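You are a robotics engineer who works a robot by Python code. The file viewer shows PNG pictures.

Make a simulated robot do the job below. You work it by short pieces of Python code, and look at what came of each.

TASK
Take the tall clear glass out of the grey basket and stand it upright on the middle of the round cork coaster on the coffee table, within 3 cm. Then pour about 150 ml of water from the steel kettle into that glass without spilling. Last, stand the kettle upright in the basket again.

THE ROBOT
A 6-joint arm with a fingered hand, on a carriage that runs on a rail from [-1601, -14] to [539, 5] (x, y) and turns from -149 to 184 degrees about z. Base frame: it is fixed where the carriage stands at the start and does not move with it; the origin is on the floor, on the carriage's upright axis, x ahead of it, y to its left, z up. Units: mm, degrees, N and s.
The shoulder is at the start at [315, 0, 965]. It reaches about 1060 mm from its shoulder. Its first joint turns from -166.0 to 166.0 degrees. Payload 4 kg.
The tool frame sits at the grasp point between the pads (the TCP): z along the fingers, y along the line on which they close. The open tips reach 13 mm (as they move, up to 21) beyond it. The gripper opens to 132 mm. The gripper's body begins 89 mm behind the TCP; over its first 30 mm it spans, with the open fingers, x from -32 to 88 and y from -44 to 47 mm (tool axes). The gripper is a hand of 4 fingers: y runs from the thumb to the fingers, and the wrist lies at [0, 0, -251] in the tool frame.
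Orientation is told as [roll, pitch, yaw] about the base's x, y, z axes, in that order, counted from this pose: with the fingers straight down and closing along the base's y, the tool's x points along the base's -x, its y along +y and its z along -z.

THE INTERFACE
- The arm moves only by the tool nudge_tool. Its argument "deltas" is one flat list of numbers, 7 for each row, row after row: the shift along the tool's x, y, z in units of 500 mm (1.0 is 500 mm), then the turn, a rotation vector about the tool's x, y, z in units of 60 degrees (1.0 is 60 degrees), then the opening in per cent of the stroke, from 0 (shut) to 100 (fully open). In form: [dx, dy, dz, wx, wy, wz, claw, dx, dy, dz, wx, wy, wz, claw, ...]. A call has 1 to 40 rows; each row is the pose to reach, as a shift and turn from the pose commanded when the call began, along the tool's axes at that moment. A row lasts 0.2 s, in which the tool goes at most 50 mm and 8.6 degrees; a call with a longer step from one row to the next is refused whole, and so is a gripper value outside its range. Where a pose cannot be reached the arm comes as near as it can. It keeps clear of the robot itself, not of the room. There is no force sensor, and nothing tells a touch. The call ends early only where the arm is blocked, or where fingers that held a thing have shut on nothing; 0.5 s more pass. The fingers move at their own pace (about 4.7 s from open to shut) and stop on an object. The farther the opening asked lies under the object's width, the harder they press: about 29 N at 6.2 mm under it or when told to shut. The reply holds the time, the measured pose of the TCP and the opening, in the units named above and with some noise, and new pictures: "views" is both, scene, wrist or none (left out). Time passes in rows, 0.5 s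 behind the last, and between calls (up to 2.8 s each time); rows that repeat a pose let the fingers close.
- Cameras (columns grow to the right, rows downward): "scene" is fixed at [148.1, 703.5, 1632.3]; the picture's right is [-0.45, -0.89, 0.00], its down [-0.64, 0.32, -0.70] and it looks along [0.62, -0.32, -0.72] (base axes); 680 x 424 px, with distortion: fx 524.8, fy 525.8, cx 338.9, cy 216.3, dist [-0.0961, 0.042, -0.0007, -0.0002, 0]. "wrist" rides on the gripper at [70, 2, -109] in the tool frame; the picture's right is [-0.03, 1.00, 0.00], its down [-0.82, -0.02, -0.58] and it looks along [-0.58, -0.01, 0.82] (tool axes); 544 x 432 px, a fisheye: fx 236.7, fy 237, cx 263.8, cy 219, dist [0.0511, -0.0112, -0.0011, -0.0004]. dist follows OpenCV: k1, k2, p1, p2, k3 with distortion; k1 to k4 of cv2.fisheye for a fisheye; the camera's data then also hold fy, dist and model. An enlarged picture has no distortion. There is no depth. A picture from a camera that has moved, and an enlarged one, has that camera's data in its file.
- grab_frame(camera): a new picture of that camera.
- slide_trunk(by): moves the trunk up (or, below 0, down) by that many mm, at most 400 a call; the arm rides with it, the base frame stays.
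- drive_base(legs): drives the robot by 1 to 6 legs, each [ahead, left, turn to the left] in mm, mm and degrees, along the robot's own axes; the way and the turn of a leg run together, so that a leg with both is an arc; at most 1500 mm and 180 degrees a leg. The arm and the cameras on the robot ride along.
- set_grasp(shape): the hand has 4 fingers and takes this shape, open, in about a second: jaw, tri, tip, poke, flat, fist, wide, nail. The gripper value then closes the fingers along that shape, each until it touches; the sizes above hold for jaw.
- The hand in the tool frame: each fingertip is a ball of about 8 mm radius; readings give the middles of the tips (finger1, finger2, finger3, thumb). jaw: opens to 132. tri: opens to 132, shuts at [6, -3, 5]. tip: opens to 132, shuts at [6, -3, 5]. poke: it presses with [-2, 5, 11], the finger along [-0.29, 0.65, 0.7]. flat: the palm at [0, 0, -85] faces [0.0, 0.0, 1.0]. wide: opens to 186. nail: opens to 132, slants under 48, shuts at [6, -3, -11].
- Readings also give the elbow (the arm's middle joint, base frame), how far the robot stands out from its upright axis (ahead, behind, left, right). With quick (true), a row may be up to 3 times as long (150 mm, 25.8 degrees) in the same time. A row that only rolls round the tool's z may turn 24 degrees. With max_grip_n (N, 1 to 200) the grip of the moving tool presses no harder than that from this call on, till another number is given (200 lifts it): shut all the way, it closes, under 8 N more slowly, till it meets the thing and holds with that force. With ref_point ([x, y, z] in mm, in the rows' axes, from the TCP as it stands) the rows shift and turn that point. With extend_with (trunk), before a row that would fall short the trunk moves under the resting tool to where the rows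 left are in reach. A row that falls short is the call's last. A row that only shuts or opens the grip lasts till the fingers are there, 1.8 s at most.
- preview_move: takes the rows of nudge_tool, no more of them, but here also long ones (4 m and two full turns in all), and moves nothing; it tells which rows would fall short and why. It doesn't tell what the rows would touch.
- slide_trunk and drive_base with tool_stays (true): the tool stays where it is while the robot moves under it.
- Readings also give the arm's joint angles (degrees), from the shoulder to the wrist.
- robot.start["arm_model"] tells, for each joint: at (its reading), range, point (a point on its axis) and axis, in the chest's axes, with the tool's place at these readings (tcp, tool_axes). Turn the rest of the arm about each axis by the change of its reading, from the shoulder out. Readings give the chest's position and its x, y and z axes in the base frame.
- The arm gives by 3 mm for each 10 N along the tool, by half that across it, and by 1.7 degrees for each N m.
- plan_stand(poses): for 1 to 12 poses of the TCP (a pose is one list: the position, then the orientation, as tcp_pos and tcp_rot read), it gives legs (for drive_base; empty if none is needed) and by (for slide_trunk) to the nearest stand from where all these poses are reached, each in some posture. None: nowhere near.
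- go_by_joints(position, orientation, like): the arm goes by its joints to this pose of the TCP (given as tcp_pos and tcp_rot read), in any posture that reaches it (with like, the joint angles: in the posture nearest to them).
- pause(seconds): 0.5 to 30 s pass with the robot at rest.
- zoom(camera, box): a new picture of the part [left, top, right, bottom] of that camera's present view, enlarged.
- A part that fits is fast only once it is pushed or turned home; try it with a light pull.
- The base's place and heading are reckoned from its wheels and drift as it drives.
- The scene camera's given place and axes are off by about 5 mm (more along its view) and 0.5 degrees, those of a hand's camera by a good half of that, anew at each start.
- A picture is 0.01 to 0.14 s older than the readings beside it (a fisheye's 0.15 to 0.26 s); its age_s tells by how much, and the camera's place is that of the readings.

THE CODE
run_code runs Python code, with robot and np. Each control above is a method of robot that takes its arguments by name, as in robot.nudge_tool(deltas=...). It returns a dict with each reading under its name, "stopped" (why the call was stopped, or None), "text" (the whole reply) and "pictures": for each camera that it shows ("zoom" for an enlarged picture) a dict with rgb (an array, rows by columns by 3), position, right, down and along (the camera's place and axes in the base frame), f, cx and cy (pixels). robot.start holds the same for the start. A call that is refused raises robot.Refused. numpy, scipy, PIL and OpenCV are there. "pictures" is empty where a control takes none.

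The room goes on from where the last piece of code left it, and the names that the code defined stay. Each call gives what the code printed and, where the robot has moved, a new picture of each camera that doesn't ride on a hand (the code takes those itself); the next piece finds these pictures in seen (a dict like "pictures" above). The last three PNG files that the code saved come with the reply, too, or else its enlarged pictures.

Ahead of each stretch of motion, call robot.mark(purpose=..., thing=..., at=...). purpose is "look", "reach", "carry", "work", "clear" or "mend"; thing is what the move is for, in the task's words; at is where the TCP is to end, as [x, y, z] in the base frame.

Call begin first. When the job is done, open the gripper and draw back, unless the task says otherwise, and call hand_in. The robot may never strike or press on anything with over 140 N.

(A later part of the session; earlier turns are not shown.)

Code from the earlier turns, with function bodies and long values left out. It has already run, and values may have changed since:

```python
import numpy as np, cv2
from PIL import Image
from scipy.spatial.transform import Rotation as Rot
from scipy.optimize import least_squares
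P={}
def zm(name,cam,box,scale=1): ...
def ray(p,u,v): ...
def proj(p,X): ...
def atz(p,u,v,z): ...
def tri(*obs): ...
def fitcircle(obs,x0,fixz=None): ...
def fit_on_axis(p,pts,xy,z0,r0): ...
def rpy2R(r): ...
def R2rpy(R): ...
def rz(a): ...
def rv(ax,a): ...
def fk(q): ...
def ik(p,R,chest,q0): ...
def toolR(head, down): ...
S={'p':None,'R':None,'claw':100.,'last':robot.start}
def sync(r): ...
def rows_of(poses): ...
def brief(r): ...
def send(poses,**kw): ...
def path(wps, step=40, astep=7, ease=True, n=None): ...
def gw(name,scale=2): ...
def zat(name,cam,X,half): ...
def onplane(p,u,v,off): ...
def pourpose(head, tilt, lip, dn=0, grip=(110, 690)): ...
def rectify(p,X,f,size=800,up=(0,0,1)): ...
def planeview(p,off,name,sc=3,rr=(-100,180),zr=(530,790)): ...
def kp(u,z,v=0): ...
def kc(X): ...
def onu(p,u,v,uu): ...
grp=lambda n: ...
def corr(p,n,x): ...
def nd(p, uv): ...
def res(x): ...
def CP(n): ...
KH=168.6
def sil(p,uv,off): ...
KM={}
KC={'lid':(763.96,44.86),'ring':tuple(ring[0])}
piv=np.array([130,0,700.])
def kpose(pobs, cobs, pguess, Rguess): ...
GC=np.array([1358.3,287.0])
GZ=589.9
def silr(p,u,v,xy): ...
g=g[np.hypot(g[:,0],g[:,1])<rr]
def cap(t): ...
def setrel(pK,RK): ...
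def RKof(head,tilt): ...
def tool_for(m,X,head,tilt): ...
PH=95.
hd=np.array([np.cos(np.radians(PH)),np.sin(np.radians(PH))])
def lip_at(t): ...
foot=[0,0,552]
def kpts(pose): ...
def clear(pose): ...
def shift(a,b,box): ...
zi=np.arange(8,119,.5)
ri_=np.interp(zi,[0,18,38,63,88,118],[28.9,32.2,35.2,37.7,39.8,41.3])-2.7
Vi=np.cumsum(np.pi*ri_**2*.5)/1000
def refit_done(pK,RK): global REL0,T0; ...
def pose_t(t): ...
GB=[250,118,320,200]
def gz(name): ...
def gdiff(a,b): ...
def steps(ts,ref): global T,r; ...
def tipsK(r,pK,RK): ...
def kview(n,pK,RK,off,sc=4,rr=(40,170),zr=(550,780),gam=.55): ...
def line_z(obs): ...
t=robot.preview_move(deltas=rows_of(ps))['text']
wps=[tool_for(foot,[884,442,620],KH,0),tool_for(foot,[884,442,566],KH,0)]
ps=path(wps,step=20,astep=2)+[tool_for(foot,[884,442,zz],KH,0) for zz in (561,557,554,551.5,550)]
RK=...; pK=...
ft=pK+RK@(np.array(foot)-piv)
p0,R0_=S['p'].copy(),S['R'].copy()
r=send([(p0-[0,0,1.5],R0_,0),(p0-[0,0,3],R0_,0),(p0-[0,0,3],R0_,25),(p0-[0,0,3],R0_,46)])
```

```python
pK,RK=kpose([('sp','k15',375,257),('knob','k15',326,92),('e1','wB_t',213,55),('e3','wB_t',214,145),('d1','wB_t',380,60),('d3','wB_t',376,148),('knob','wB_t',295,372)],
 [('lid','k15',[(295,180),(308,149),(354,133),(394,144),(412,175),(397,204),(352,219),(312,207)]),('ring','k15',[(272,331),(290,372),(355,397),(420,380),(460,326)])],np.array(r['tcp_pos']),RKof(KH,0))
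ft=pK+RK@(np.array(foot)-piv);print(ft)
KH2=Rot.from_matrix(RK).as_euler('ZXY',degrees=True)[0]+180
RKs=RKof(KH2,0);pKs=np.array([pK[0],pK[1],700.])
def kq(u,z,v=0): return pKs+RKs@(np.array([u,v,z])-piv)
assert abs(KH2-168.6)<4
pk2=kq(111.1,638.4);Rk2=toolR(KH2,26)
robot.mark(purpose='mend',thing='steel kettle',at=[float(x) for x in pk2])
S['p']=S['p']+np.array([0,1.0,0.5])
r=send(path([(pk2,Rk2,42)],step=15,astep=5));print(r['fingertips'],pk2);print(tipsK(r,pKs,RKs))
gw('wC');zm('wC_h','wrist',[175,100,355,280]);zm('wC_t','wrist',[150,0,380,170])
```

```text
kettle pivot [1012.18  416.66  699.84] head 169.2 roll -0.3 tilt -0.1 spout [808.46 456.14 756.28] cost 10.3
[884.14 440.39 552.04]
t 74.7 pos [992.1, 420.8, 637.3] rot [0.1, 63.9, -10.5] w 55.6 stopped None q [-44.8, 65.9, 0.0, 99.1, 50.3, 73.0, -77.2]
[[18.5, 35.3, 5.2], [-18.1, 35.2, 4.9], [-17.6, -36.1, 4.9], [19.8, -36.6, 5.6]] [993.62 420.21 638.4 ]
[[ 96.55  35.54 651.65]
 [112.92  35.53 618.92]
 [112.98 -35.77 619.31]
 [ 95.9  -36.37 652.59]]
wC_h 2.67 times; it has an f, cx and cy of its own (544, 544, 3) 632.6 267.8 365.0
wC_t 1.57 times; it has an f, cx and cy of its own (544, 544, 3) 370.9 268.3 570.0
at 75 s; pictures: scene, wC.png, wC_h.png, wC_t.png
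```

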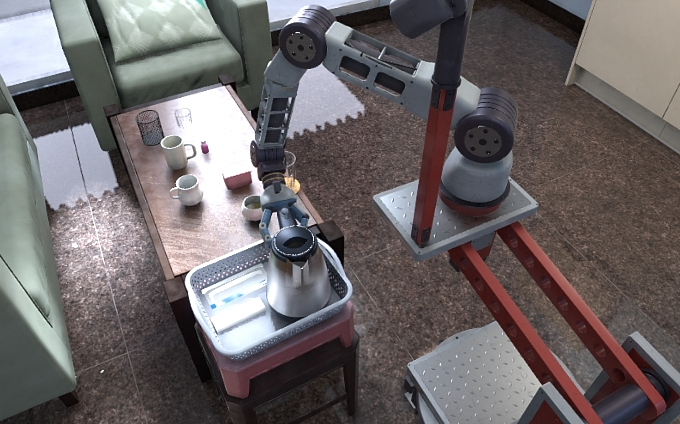

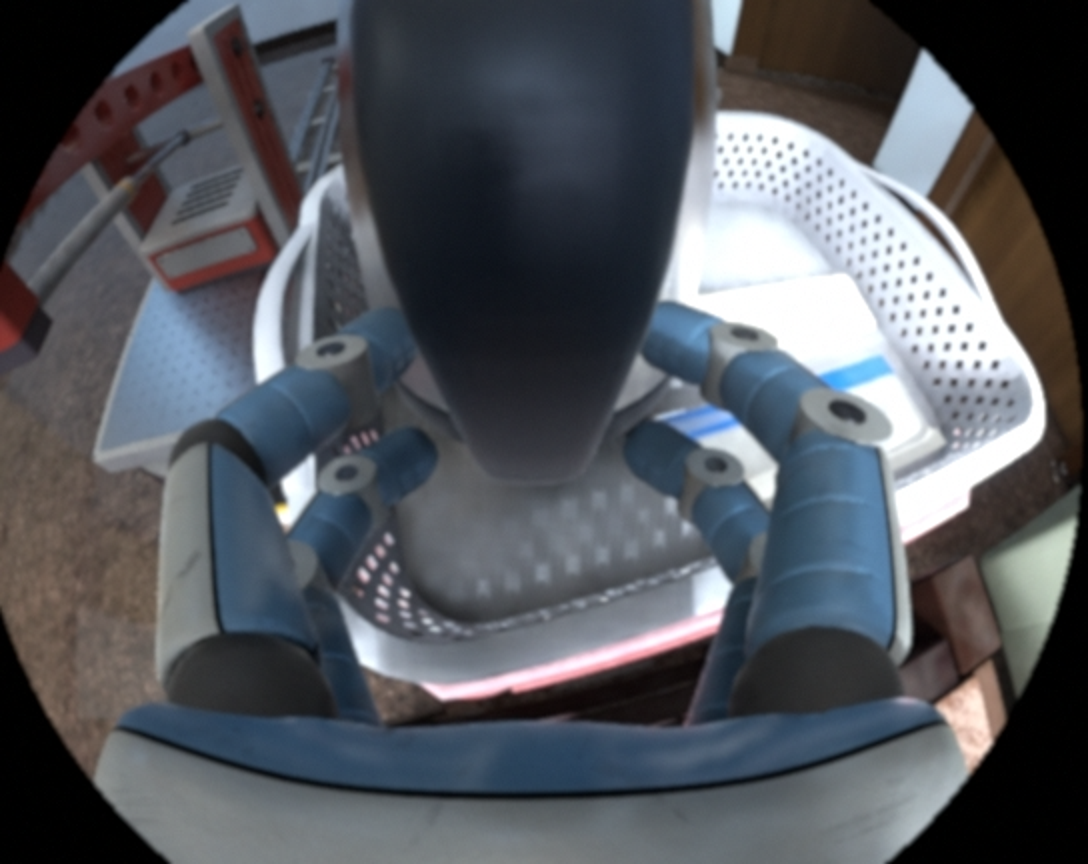

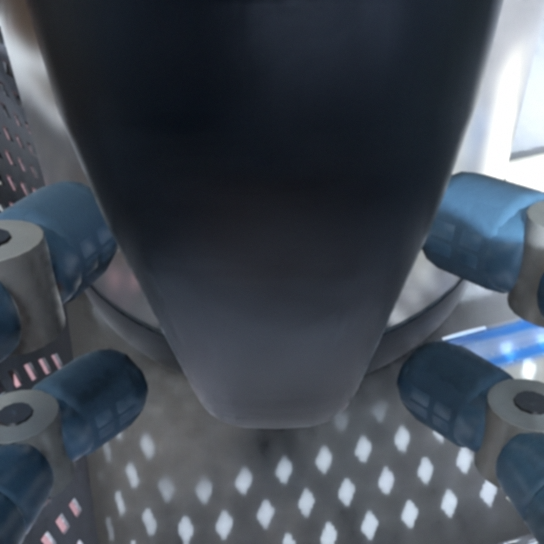

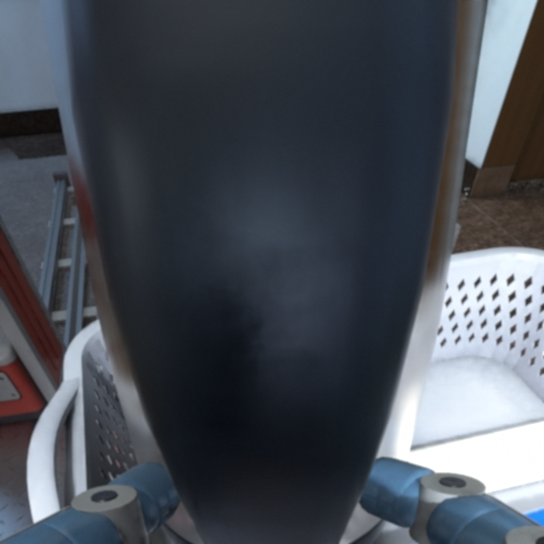

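```python
pk2=pk2+RKs@np.array([1.8,0,0])
r=send([(pk2,Rk2,36),(pk2,Rk2,30),(pk2,Rk2,0),(pk2,Rk2,0)]);print(r['fingertips'])
zm('wD_h','wrist',[175,100,355,280])
robot.mark(purpose='carry',thing='steel kettle',at=[1375,70,690])
r=send(path([(pk2+[0,0,25],Rk2,0)],step=6));print(r['fingertips'])
gw('wE');zm('wE_h','wrist',[175,100,355,280]);zm('k16','scene',[240,180,340,325])
Image.fromarray(np.concatenate([P['wD_h']['rgb'],P['wE_h']['rgb']],1)).save('wE_h.png')
```

```text
t 77.7 pos [993.4, 419.9, 638.0] rot [0.5, 63.7, -10.4] w 7.7 stopped None q [-44.6, 65.9, 0.0, 99.2, 50.3, 72.8, -77.5]
[[17.7, 4.0, 3.3], [-17.8, 19.7, 5.2], [-18.1, -15.8, 3.9], [19.2, -5.6, 3.9]]
wD_h 2.67 times; it has an f, cx and cy of its own (544, 544, 3) 632.6 267.8 365.0
t 79.4 pos [993.6, 419.9, 662.2] rot [0.2, 63.0, -10.6] w 7.8 stopped None q [-44.8, 62.3, 0.0, 101.3, 49.8, 73.0, -76.1]
[[17.7, 4.0, 3.3], [-17.8, 19.7, 5.2], [-18.1, -15.8, 3.9], [19.2, -5.6, 3.9]]
wE_h 2.67 times; it has an f, cx and cy of its own (544, 544, 3) 632.6 267.8 365.0
k16 2.91 times; it has an f, cx and cy of its own (423, 680, 3) 1525.3 483.0 105.5
at 79 s; pictures: scene, wE.png, k16.png, wE_h.png
```

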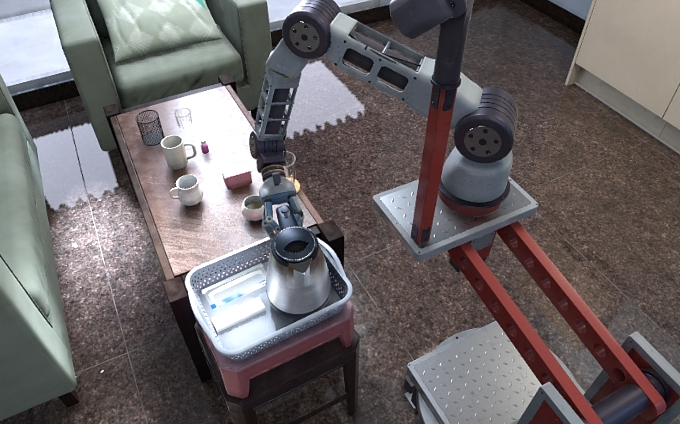

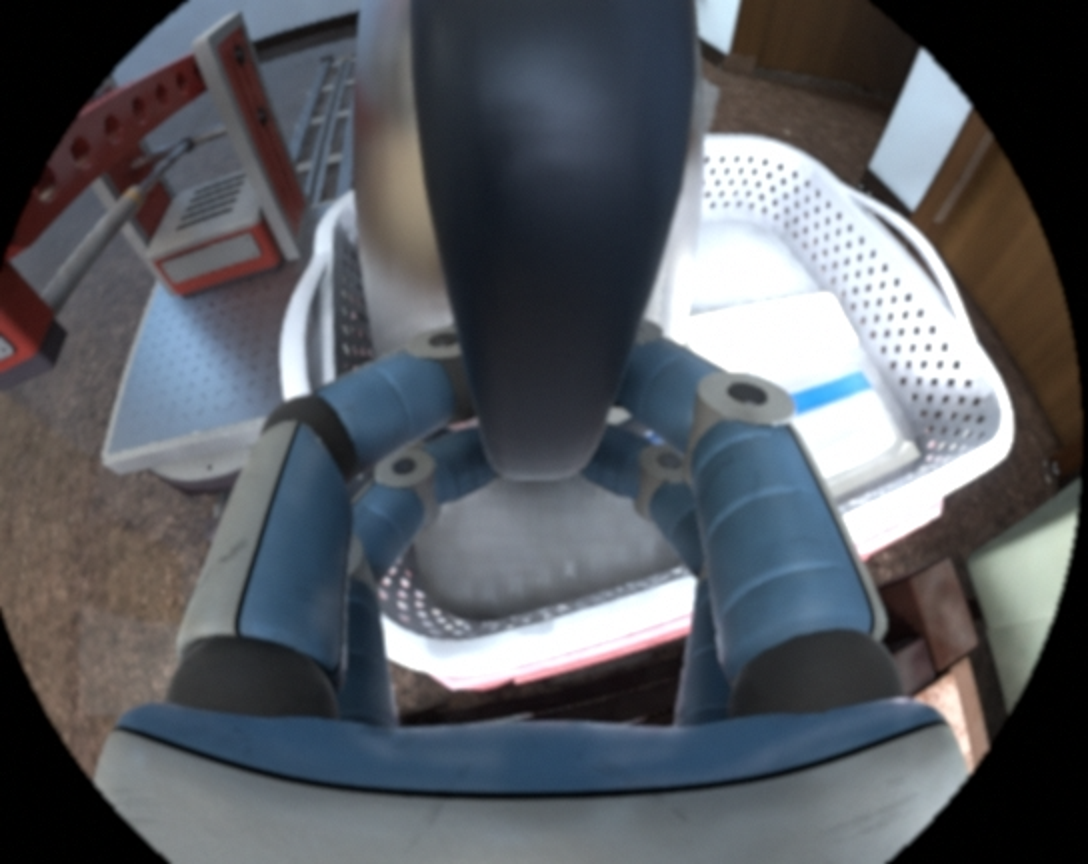

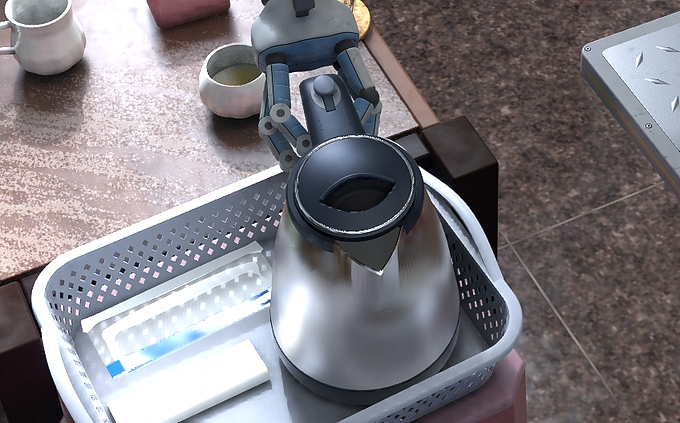

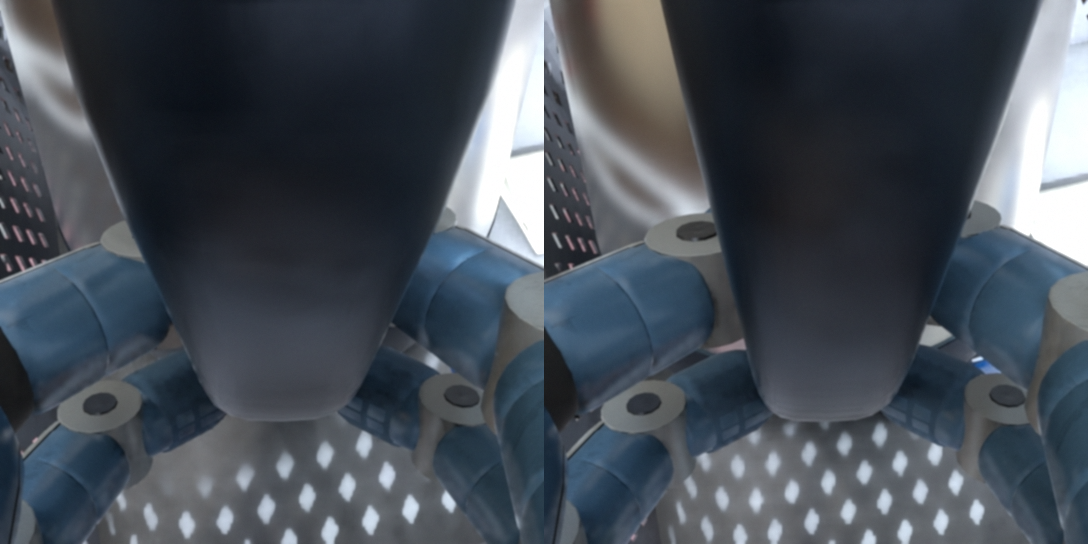

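```python
LT=np.array([115.5,0,619.5])
def kpose2(pobs,cobs,r,Rguess,edges=None):
    Rt=rpy2R(r['tcp_rot']);ft_=np.array(r['fingertips']);lt=np.array(r['tcp_pos'])+Rt@np.array([-18,(ft_[1,1]+ft_[2,1])/2,4.6])
    def mk(x):
        R=Rot.from_rotvec(np.radians(x[3:])).as_matrix()@Rguess;return lt+x[:3]-R@(LT-piv),R
    def f(x):
        p,R=mk(x);out=[(R.T@x[:3])/[2.5,1,2.5],x[3:]/20]
        for k,n,u,v in pobs:
            o,d=ray(CP(n),u,v);out.append(np.cross(d,p+R@(KM[k]-piv)-o)/.7)
        for k,n,uv in cobs:
            for u,v in uv:
                o,d=ray(CP(n),u,v);o=R.T@(o-p)+piv;d=R.T@d;X=o+d*(KC[k][0]-o[2])/d[2]
                out.append([(np.hypot(X[0],X[1])-KC[k][1])/1.2])
        return np.concatenate(out)
    s=least_squares(f,np.zeros(6));p,R=mk(s.x)
    e=Rot.from_matrix(R).as_euler('ZXY',degrees=True)
    print('kettle pivot',p,'head',round(e[0]+180,1),'roll',round(e[1],1),'tilt',round(-e[2],1),'spout',p+R@(KM['sp']-piv),'cost',round(s.cost,1))
    return p,R
pK,RK=kpose2([('sp','k16',380,274),('knob','k16',325,86)],
 [('lid','k16',[(296,186),(309,153),(354,136),(394,147),(414,182),(399,214),(354,232),(313,218)]),('ring','k16',[(272,325),(290,365),(355,389),(420,373),(459,320)])],r,RKof(KH2,7))
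print('front foot z',(pK+RK@(np.array([-78,0,552])-piv))[2]);print(tipsK(r,pK,RK))
```

```text
kettle pivot [1003.59  420.41  724.72] head 169.8 roll -1.0 tilt 6.9 spout [794.26 458.9  755.41] cost 7.1
front foot z 552.7579759567905
[[103.66   2.62 654.64]
 [114.25  18.76 620.91]
 [115.15 -16.75 620.48]
 [102.47  -6.99 655.68]]
at 79 s; pictures: none, as the robot has not moved
```

```python
setrel(pK,RK)
r=send(path([tool_for(foot,[890,442,600],KH2,1)],step=7,astep=1.5));print(r['fingertips'])
gw('wF');zm('wF_h','wrist',[175,100,355,280]);zm('k17','scene',[240,170,340,315])
Image.fromarray(np.concatenate([P['wE_h']['rgb'],P['wF_h']['rgb']],1)).save('wF_h.png')
```

```text
t 81.4 pos [1001.5, 419.7, 690.9] rot [1.8, 69.6, -10.0] w 7.9 stopped None q [-42.9, 62.6, 0.0, 99.9, 50.7, 80.2, -76.3]
[[17.7, 4.0, 3.3], [-17.6, 19.2, 3.7], [-18.5, -16.0, 2.5], [19.2, -5.6, 3.9]]
wF_h 2.67 times; it has an f, cx and cy of its own (544, 544, 3) 632.6 267.8 365.0
k17 2.91 times; it has an f, cx and cy of its own (423, 680, 3) 1526.2 483.0 134.9
at 81 s; pictures: scene, wF.png, k17.png, wF_h.png
```

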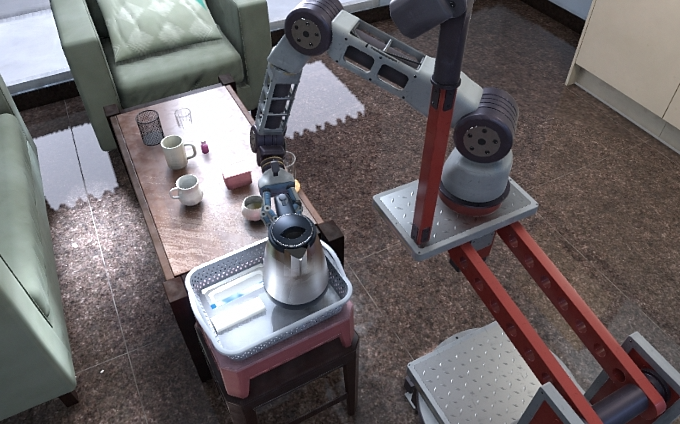

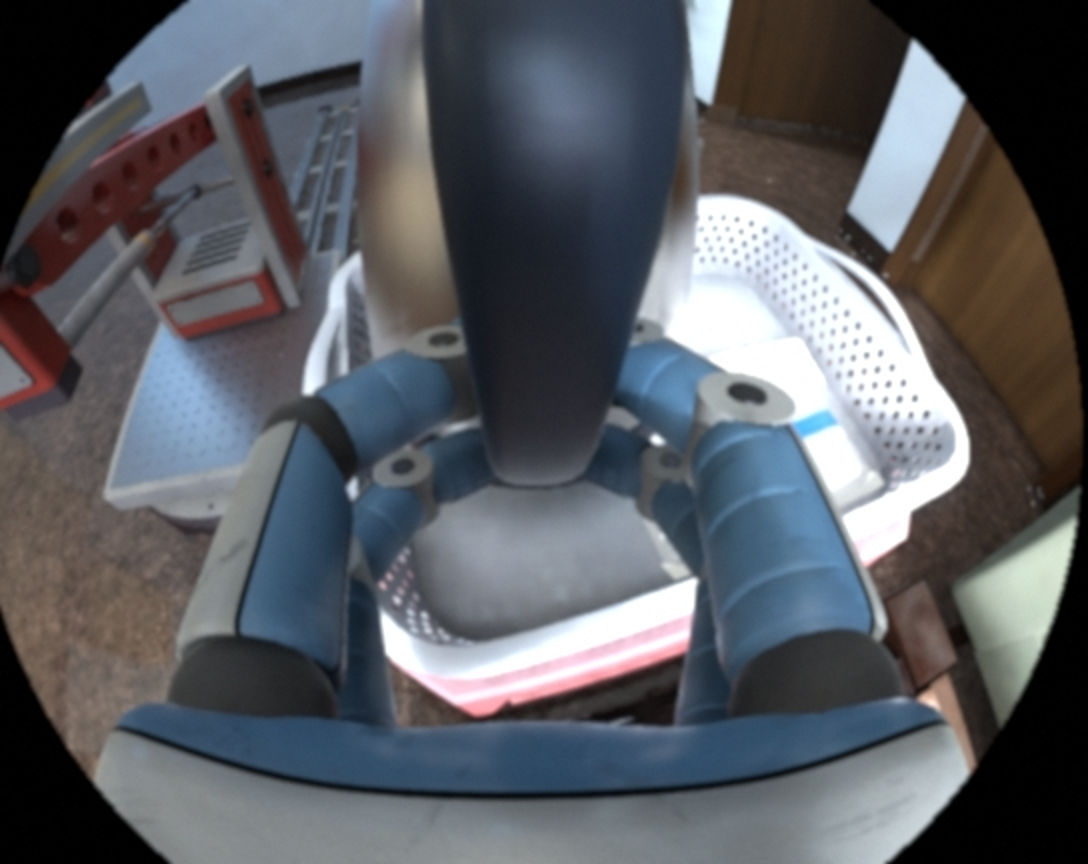

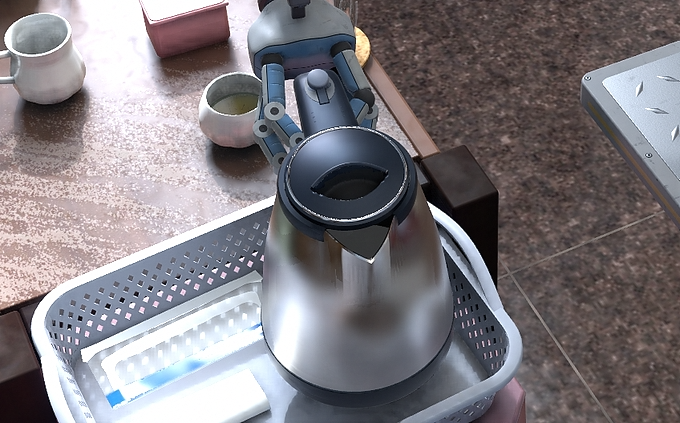

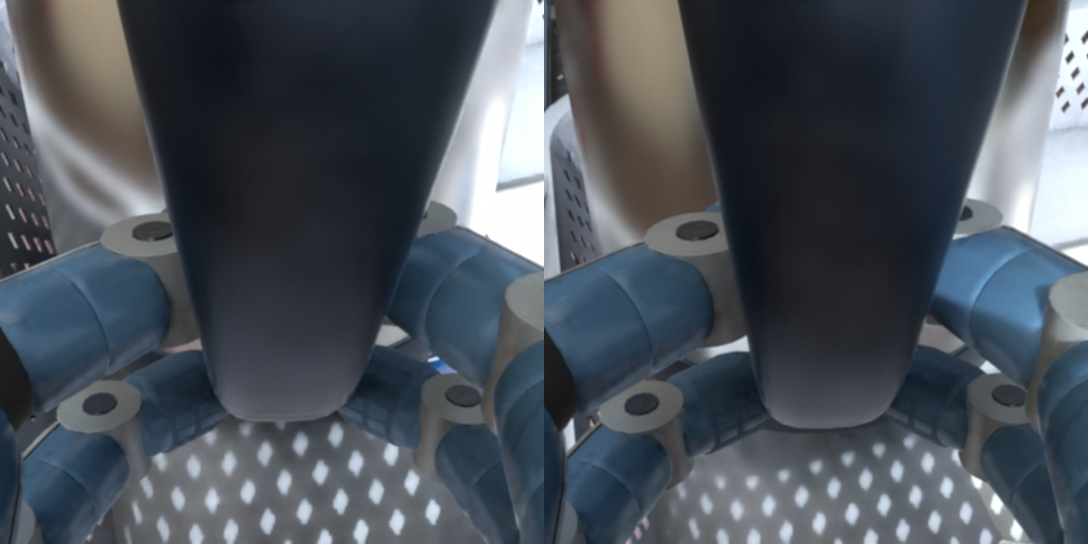

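```python
pK,RK=kpose2([('sp','k17',370,263),('knob','k17',318,80)],
 [('lid','k17',[(288,178),(301,144),(346,127),(387,138),(406,172),(391,203),(346,221),(305,208)]),('ring','k17',[(262,325),(281,367),(347,392),(413,375),(452,320)])],r,RKof(KH2,5))
print('front foot z',(pK+RK@(np.array([-78,0,552])-piv))[2]);print(tipsK(r,pK,RK))
refit_done(pK,RK);SB=0.03
def lip_at(t):
    d=np.interp(t,[20,40,90],[8,25,25]);h=np.interp(t,[20,30,40,50,60,70,80,90],[95,75,62,46,32,26,22,20])
    return np.r_[GC+hd*(d-41),GZ+h]
wps=[tool_for(foot,[900,443,665],KH2,7),tool_for(foot,[985,400,700],KH2-10,13),tool_for(foot,[1205,175,690],128,27),tool_for(KM['sp'],lip_at(42)+[-35,-15,55],103,42),pose_t(52)]
ps=path(wps,step=30,astep=4.5,n=40)
print(np.array([clear(q) for q in ps])[::3])
t=robot.preview_move(deltas=rows_of(ps))['text'];print(t)
assert 'every row is in reach' in t and np.array([clear(q) for q in ps])[:,:3].min()>18
r=send(ps);print(r['fingertips']);T=52
zm('wG_h','wrist',[175,100,355,280]);zm('k18','scene',[255,75,385,205]);zm('g13','scene',GB)
```

```text
kettle pivot [1012.77  419.55  752.76] head 169.1 roll -0.3 tilt 4.9 spout [805.07 460.16 790.89] cost 4.7
front foot z 587.4817165769327
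[[105.8    2.21 655.55]
 [115.05  17.78 621.65]
 [115.94 -17.42 620.58]
 [104.68  -7.4  656.69]]
[[367.31 146.53 143.98   0.  ]
 [369.15 144.65 160.11   0.  ]
 [374.28 143.78 192.07  21.95]
 [347.71 129.54 210.31  50.43]
 [280.42  97.51 201.67  53.91]
 [224.28  80.59 182.13  47.03]
 [176.19  91.78 165.23  48.99]
 [136.31 134.68 155.91 116.59]
 [ 97.88 198.32 140.71 182.89]
 [ 75.19 281.13 107.11 253.23]
 [ 68.99 340.03  94.39 298.56]
 [ 53.45 356.03  84.51 301.15]
 [ 31.88 364.42  69.89 301.35]
 [ 23.37 367.08  65.06 301.18]]
every row is in reach
fingertips at the last pose, as now bent (base frame): [[1378.0, 79.0, 716.0], [1397.0, 47.0, 702.0], [1362.0, 44.0, 702.0], [1368.0, 79.0, 715.0]]
t 89.8 pos [1375.3, 60.1, 709.5] rot [1.0, 21.5, -84.2] w 7.9 stopped None q [3.1, 43.6, 0.0, 104.9, 34.9, 39.5, -37.9]
[[18.3, 2.9, 1.8], [-18.3, 19.9, 4.7], [-17.7, -16.5, 4.6], [19.2, -5.6, 3.9]]
wG_h 2.67 times; it has an f, cx and cy of its own (544, 544, 3) 632.6 267.8 365.0
k18 3.23 times; it has an f, cx and cy of its own (423, 680, 3) 1696.7 401.7 459.8
g13 5.14 times; it has an f, cx and cy of its own (423, 680, 3) 2696.7 618.2 506.9
at 90 s; pictures: scene, wG_h.png, k18.png, g13.png
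```

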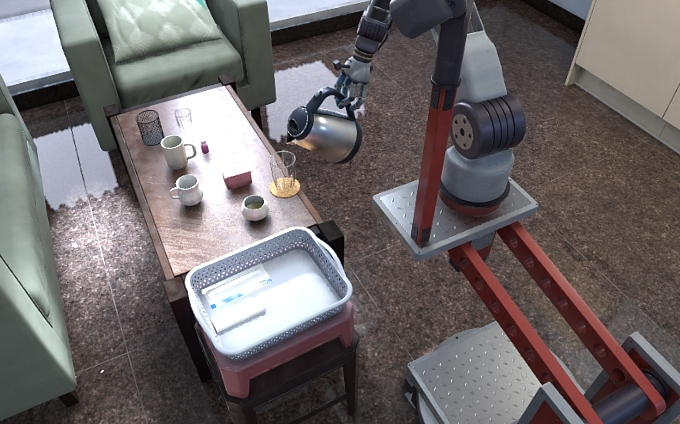

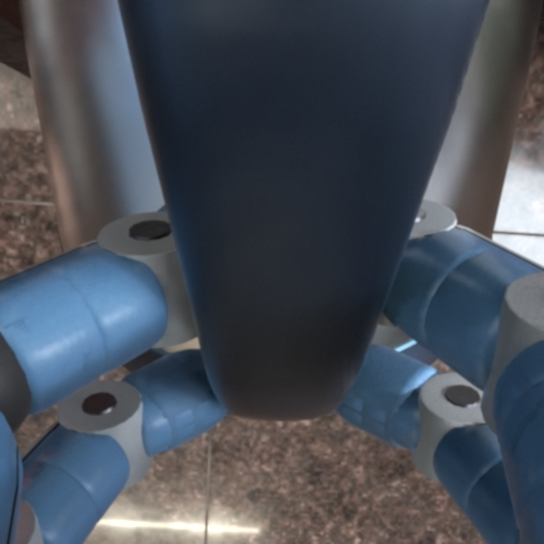

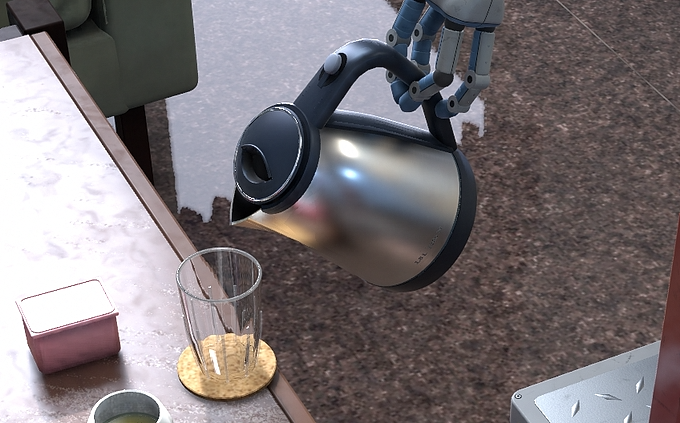

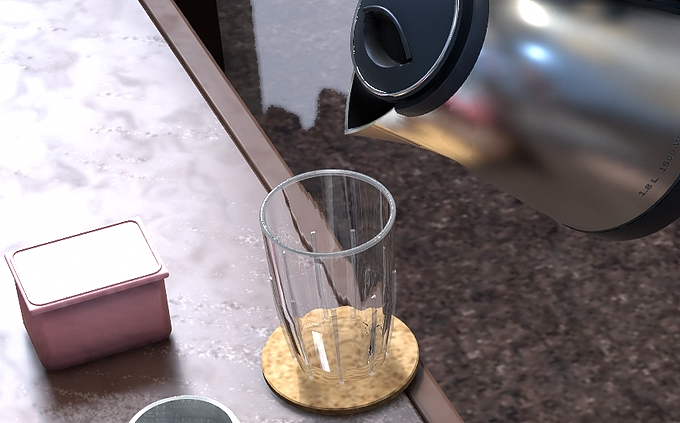

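```python
def kpose3(pobs,cobs,r,Rguess,n,bodyp,strapp):
    Rt=rpy2R(r['tcp_rot']);ft_=np.array(r['fingertips']);lt=np.array(r['tcp_pos'])+Rt@np.array([-18,(ft_[1,1]+ft_[2,1])/2,4.6])
    def mk(x):
        R=Rot.from_rotvec(np.radians(x[3:])).as_matrix()@Rguess;return lt+x[:3]-R@(LT-piv),R
    def f(x):
        p,R=mk(x);out=[(R.T@x[:3])/[2.5,1.5,2.5],x[3:]/20]
        def lr(n,u,v): o,d=ray(CP(n),u,v);return R.T@(o-p)+piv,R.T@d
        for k,m,u,v in pobs:
            o,d=lr(m,u,v);out.append(np.cross(d,KM[k]-o)/.7)
        for k,m,uv in cobs:
            for u,v in uv:
                o,d=lr(m,u,v);X=o+d*(KC[k][0]-o[2])/d[2];out.append([(np.hypot(X[0],X[1])-KC[k][1])/1.2])
        for a,b,v in bodyp:
            e=[]
            for u in (a,b):
                o,d=lr(n,u,v);X=o-d*(o[:2]@d[:2])/(d[:2]@d[:2]);e.append(np.hypot(*X[:2])-np.interp(X[2],[580,620,650,680,710,745],[81,80,76,70,63,56]))
            out.append([(e[0]-e[1])/1.5])
        for a,b,v in strapp:
            e=[]
            for u in (a,b):
                o,d=lr(n,u,v);X=o+d*(128-o[0])/d[0];e.append(X[1])
            out.append([(e[0]+e[1])/1.])
        return np.concatenate(out)
    s=least_squares(f,np.zeros(6));p,R=mk(s.x)
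    e=Rot.from_matrix(R).as_euler('ZXY',degrees=True)
    print('kettle pivot',p,'head',round(e[0]+180,1),'roll',round(e[1],1),'tilt',round(-e[2],1),'spout',p+R@(KM['sp']-piv),'cost',round(s.cost,1))
    return p,R
po=[('sp','k18',231,224),('sp','g13',346,134),('knob','k18',334,63)]
cb=[('lid','k18',[(236,172),(246,132),(281,105),(297,114),(303,140),(290,177),(258,202),(242,194)]),('ring','k18',[(383,287),(418,274),(445,241),(461,200),(455,160)])]
kpose2(po,cb,r,RKof(PH,50))
pK,RK=kpose3(po,cb,r,RKof(PH,50),'wG_h',[(25,537,10),(36,521,100),(54,500,200)],[(121,487,10),(143,456,100),(163,420,200)])
print(lip_at(52));print(tipsK(r,pK,RK))
```

```text
kettle pivot [1376.02   93.9   765.21] head 94.2 roll -0.3 tilt 50.2 spout [1362.87  269.33  641.53] cost 17.5
kettle pivot [1374.68   94.2   765.75] head 94.1 roll 0.2 tilt 50.4 spout [1363.03  269.39  641.59] cost 18.9
[1359.69  271.06  633.1 ]
[[100.97   0.39 654.81]
 [109.47  18.37 619.58]
 [109.6  -18.04 619.23]
 [ 98.74  -8.13 654.79]]
at 90 s; pictures: none, as the robot has not moved
```

```python
refit_done(pK,RK);SB=0.1
robot.mark(purpose='work',thing='pour water from the steel kettle into the glass',at=[float(x) for x in pose_t(72)[0]])
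r=send(path([pose_t(61)],step=20,astep=2.5));T=61;print(r['fingertips']);gz('gc');d=gdiff('g13','gc');print(d)
if max(d)<=15: steps([63.4,65.8],'g13')
zm('wH_h','wrist',[175,100,355,280]);zm('k19','scene',[255,75,385,205]);zm('g14','scene',GB)
```

```text
t 91.6 pos [1372.5, 79.2, 728.4] rot [0.8, 10.0, -83.2] w 7.8 stopped None q [-3.8, 39.9, 0.0, 105.8, 17.6, 35.3, -17.7]
[[18.3, 2.9, 1.8], [-18.3, 19.9, 4.7], [-17.7, -16.5, 4.6], [19.2, -5.6, 3.9]]
(0, 0)
t 93.2 pos [1376.2, 82.1, 736.0] rot [0.6, 7.3, -83.3] w 9.1 stopped None q [-5.6, 39.1, 0.0, 105.5, 12.5, 35.7, -11.8]
   tilt 63.4 diff (3, 0) [[18.3, 2.9, 1.8], [-18.5, 18.7, 4.7], [-18.4, -17.1, 4.1], [17.7, -5.7, 3.8]]
t 94.8 pos [1374.5, 87.3, 742.4] rot [0.3, 4.6, -83.2] w 8.5 stopped None q [-7.3, 38.3, 0.0, 105.4, 7.8, 36.0, -6.1]
   tilt 65.8 diff (3, 0) [[18.3, 2.9, 1.8], [-18.5, 18.7, 4.7], [-18.4, -17.1, 4.1], [19.4, -5.4, 3.9]]
wH_h 2.67 times; it has an f, cx and cy of its own (544, 544, 3) 632.6 267.8 365.0
k19 3.23 times; it has an f, cx and cy of its own (423, 680, 3) 1696.7 401.7 459.8
g14 5.14 times; it has an f, cx and cy of its own (423, 680, 3) 2696.7 618.2 506.9
at 96 s; pictures: scene, wH_h.png, k19.png, g14.png
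```

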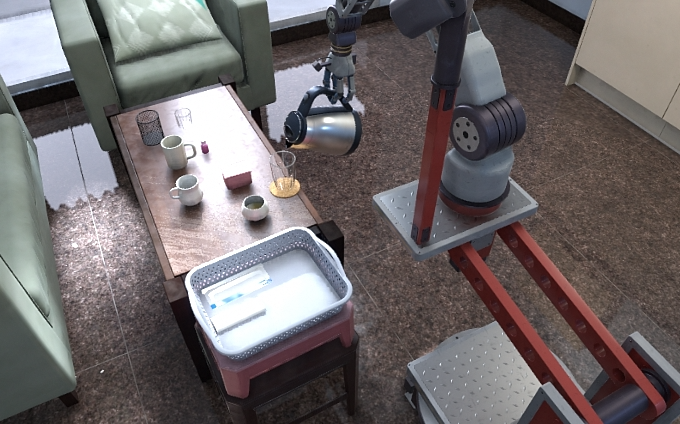

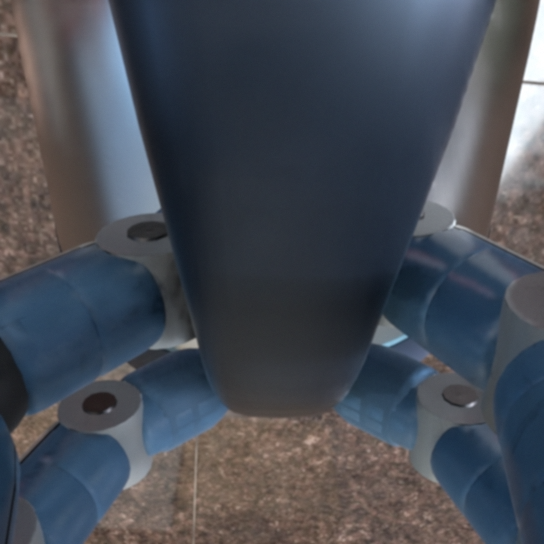

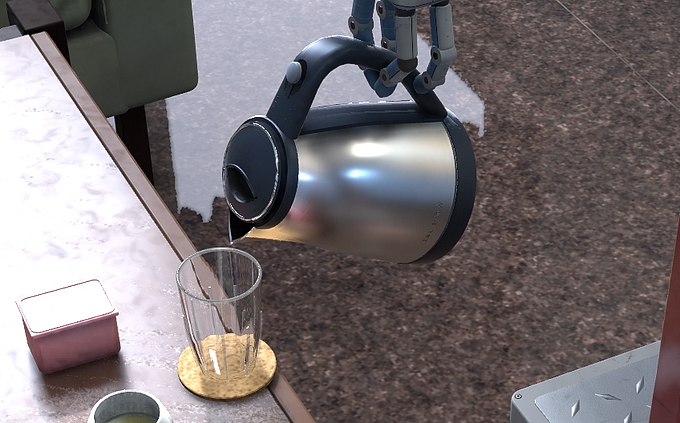

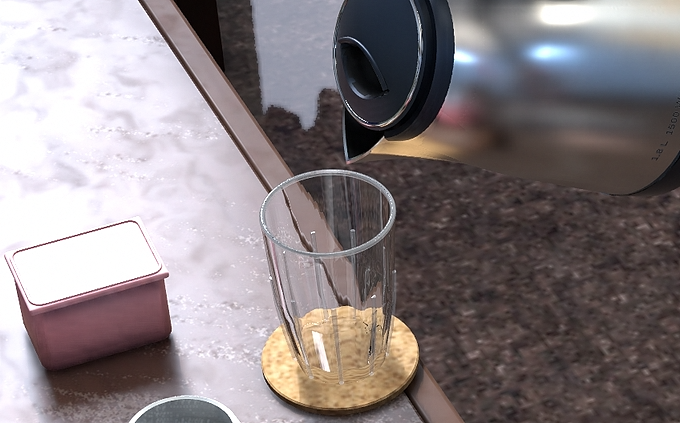

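```python
po=[('sp','k19',231,243),('sp','g14',346,164),('knob','k19',295,72)]
cb=[('lid','k19',[(225,182),(232,143),(257,119),(272,130),(278,160),(270,198),(249,222),(233,211)]),('ring','k19',[(405,263),(432,247),(450,212),(456,175),(446,130)])]
pK,RK=kpose3(po,cb,r,RKof(PH,65),'wH_h',[(19,537,10),(32,519,100),(52,497,200)],[(111,492,10),(134,461,100),(158,425,200)])
spn=pK+RK@(KM['sp']-piv);print(lip_at(T))
assert np.linalg.norm(spn[:2]-lip_at(T)[:2])<10
refit_done(pK,RK);SB=0.08
steps([T0+2.4,T0+4.8,T0+7.2],'g14')
zm('wI_h','wrist',[175,100,355,280]);zm('k20','scene',[255,75,385,205]);zm('g15','scene',GB)
```

```text
kettle pivot [1371.79  133.25  786.06] head 95.1 roll 0.2 tilt 64.9 spout [1360.48  271.64  621.85] cost 31.4
[1359.69  271.06  618.42]
t 97.1 pos [1373.3, 92.1, 747.4] rot [0.3, 1.9, -83.2] w 8.4 stopped None q [-8.9, 37.9, 0.0, 105.3, 3.3, 36.5, -0.8]
   tilt 67.31473758554237 diff (0, 0) [[18.3, 2.9, 1.8], [-18.5, 18.7, 4.7], [-17.6, -15.8, 5.6], [19.4, -5.4, 3.9]]
t 98.6 pos [1373.5, 97.0, 752.5] rot [-0.1, -0.6, -83.3] w 8.5 stopped None q [-10.6, 37.6, 0.0, 104.7, -0.9, 37.8, 4.3]
   tilt 69.71473758554237 diff (0, 0) [[18.3, 2.9, 1.8], [-18.5, 18.7, 4.7], [-18.2, -16.0, 4.5], [19.4, -5.4, 3.9]]
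t 100.2 pos [1371.5, 103.7, 758.1] rot [0.2, -3.1, -83.3] w 8.4 stopped None q [-12.4, 37.0, 0.0, 104.6, -5.0, 38.7, 9.2]
   tilt 72.11473758554237 diff (0, 0) [[18.3, 2.9, 1.8], [-18.5, 18.7, 4.7], [-18.2, -16.0, 4.5], [19.4, -5.4, 3.9]]
wI_h 2.67 times; it has an f, cx and cy of its own (544, 544, 3) 632.6 267.8 365.0
k20 3.23 times; it has an f, cx and cy of its own (423, 680, 3) 1696.7 401.7 459.8
g15 5.14 times; it has an f, cx and cy of its own (423, 680, 3) 2696.7 618.2 506.9
at 101 s; pictures: scene, wI_h.png, k20.png, g15.png
```

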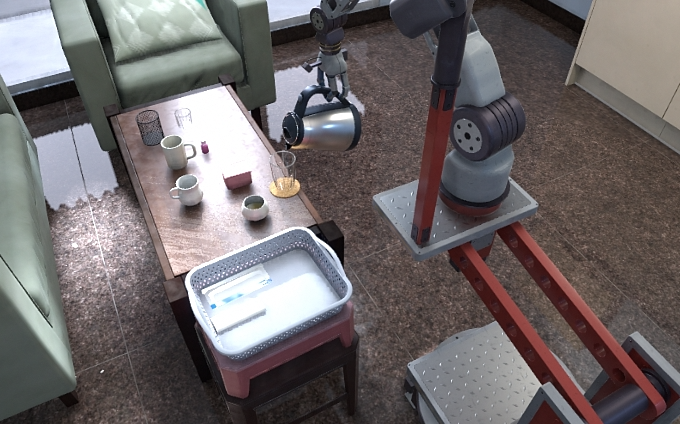

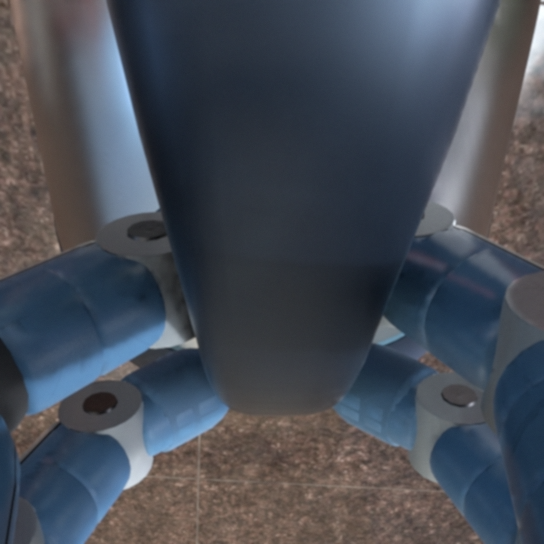

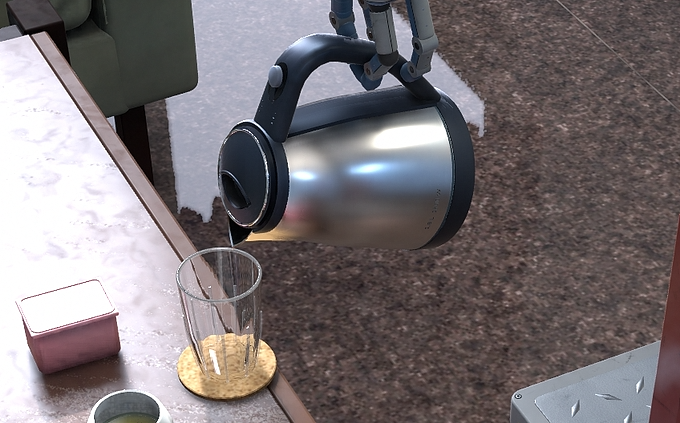

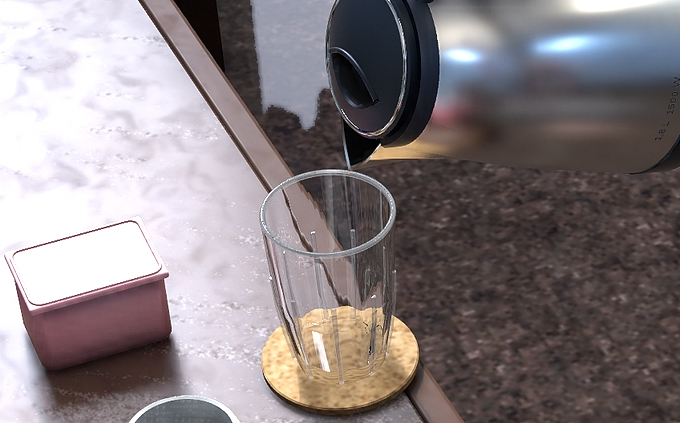

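```python
def cap2(t,l=(-52,748)):
    t=np.radians(t);return ((g[:,0]-l[0])*np.sin(t)+(g[:,2]-l[1])*np.cos(t)<0).sum()*8/1000
print([(t,round(cap2(t))) for t in range(65,105,5)])
def edges(n,prev):
    a=cv2.GaussianBlur(P[n]['rgb'][4:17].astype(np.float32).mean(0)[None],(0,0),1.2)[0][:,0]
    gr=np.gradient(np.log(a+8));l0,r0=int(prev[0]),int(prev[1])
    l=l0-25+np.argmin(gr[l0-25:l0+12]);rr=r0-12+np.argmax(gr[r0-12:min(r0+25,540)]);return int(l),int(rr)
print(edges('wG_h',(121,487)),edges('wH_h',(111,492)),edges('wI_h',(111,492)),edges('wD_h',(64,508)))
po=[('sp','k20',233,247),('sp','g15',349,170),('knob','k20',277,76)]
cb=[('lid','k20',[(220,185),(224,146),(243,125),(260,136),(269,165),(264,203),(247,227),(231,216)]),('ring','k20',[(412,249),(436,232),(449,197),(451,160),(438,112)])]
pK,RK=kpose3(po,cb,r,RKof(PH,72),'wI_h',[(19,537,10),(32,519,100),(52,497,200)],[(108,495,10),(132,463,100),(157,426,200)])
refit_done(pK,RK);SB=0.12
E0=edges('wI_h',(111,492))
def pose_t(t):
    Rs=REL0[1]@rv([0,1,0],SB*(t-T0))
    S['rel']=(REL0[0]+(REL0[1]-Rs)@(LT-piv),Rs)
    return tool_for(KM['sp'],lip_at(t),PH,t)
def steps(ts,ref,stop=True):
    global r,T
    e=E0
    for t in ts:
        r=send(path([pose_t(t)],n=3,ease=False));T=t
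        gz('gc');d=gdiff(ref,'gc')
        if (stop and max(d)>15) or r['stopped']: print('   water?',d);break
        P['wcur']=robot.zoom(camera='wrist',box=[175,100,355,280])['pictures']['zoom'];e=edges('wcur',e)
        lag=((e[1]-e[0])-(E0[1]-E0[0]))/9.5-SB*(t-T0)
        print('   tilt',round(t,1),'diff',d,'edges',e,'extra lag',round(lag,1),r['fingertips'])
        if abs(lag)>1.2 or abs(r['fingertips'][1][1]-r['fingertips'][2][1])<31: print('grip changed');break
steps([T0+2.5,T0+5,T0+7.5],'g15')
zm('wJ_h','wrist',[175,100,355,280]);zm('k21','scene',[255,75,385,205]);zm('g16','scene',GB)
```

```text
[(65, 1105), (70, 888), (75, 689), (80, 506), (85, 340), (90, 196), (95, 78), (100, 6)]
(120, 485) (112, 492) (110, 495) (54, 511)
kettle pivot [1367.88  153.24  798.1 ] head 95.7 roll 0.0 tilt 71.4 spout [1356.35  272.19  619.31] cost 32.4
t 102.3 pos [1372.5, 107.6, 758.6] rot [-0.1, -6.1, -83.9] w 8.4 stopped None q [-14.2, 37.3, 0.0, 103.7, -9.4, 40.2, 15.0]
   water? (457, 2274)
wJ_h 2.67 times; it has an f, cx and cy of its own (544, 544, 3) 632.6 267.8 365.0
k21 3.23 times; it has an f, cx and cy of its own (423, 680, 3) 1696.7 401.7 459.8
g16 5.14 times; it has an f, cx and cy of its own (423, 680, 3) 2696.7 618.2 506.9
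at 104 s; pictures: scene, wJ_h.png, k21.png, g16.png
```

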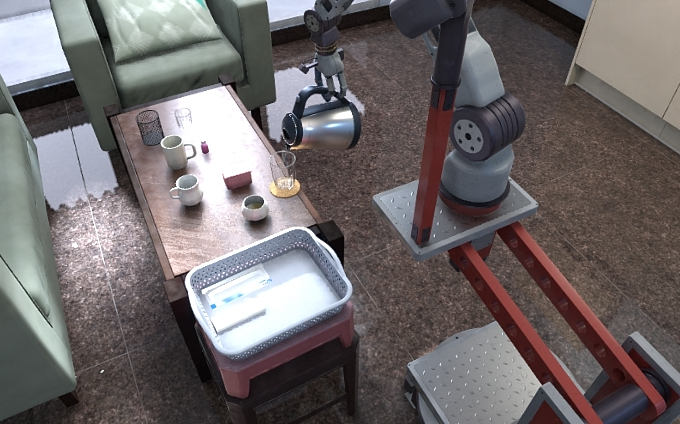

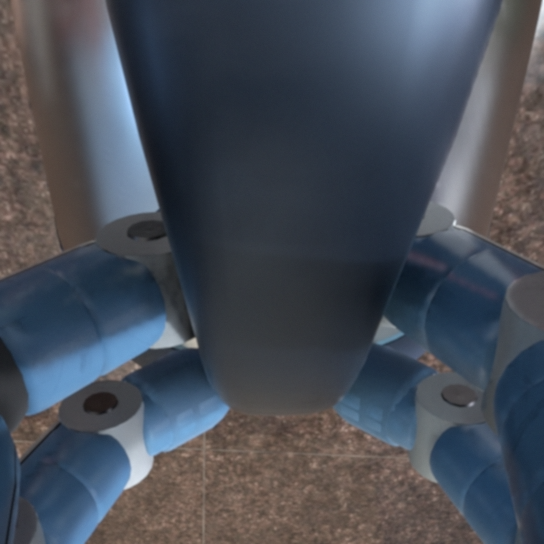

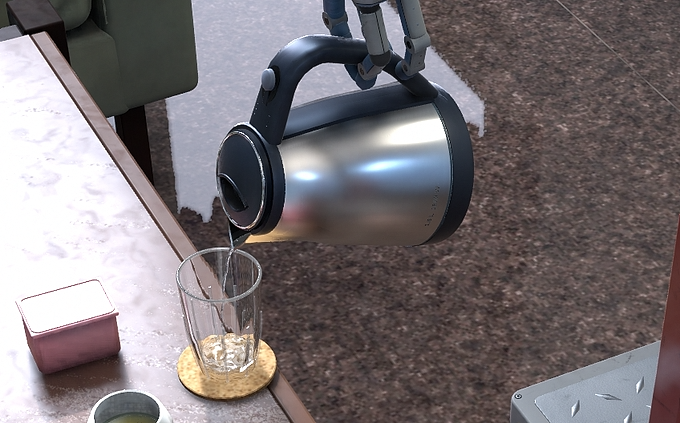

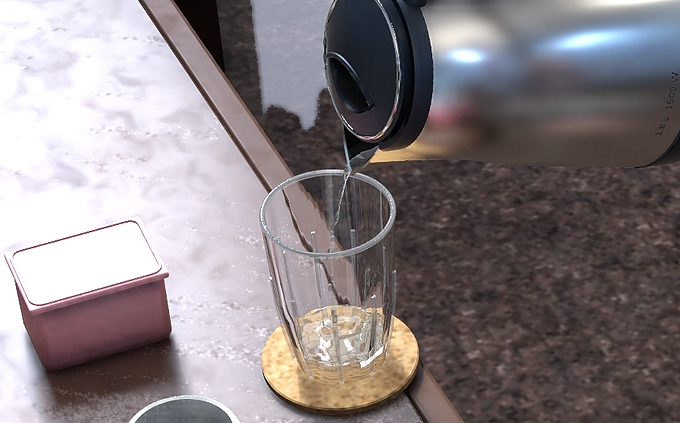

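```python
def level(name):
    P[name]=robot.zoom(camera='scene',box=[255,138,315,200])['pictures']['zoom'];p=CP(name);sc=2.5
    im=cv2.resize(p['rgb'][:,200:480],None,fx=sc,fy=sc,interpolation=cv2.INTER_CUBIC);im2=im.copy()
    t=np.linspace(0,2*np.pi,90)
    for v,c in [(50,(0,160,255)),(100,(0,200,0)),(150,(255,0,0))]:
        h=np.interp(v,Vi,zi);rr=np.interp(h,zi,ri_)
        q=proj(p,np.stack([GC[0]+rr*np.cos(t),GC[1]+rr*np.sin(t),471.2+h+0*t],1));q=((q-[200,0]+.5)*sc-.5)
        cv2.polylines(im2,[np.round(q).astype(np.int32)],True,c,1,cv2.LINE_AA)
    Image.fromarray(np.concatenate([im,im2],1)).save(name+'.png')
level('l0')
r=send(path([pose_t(T+2)],n=5,ease=False));T+=2;print(T,r['fingertips'])
level('l1')
```

```text
t 109.2 pos [1373.4, 113.2, 765.1] rot [0.2, -8.2, -83.9] w 8.3 stopped None q [-15.7, 37.2, 0.0, 103.2, -12.3, 41.5, 18.6]
75.86903879446267 [[18.3, 2.9, 1.8], [-18.5, 18.7, 4.7], [-18.2, -16.0, 4.5], [19.4, -5.4, 3.9]]
at 110 s; pictures: scene, l0.png, l1.png
```

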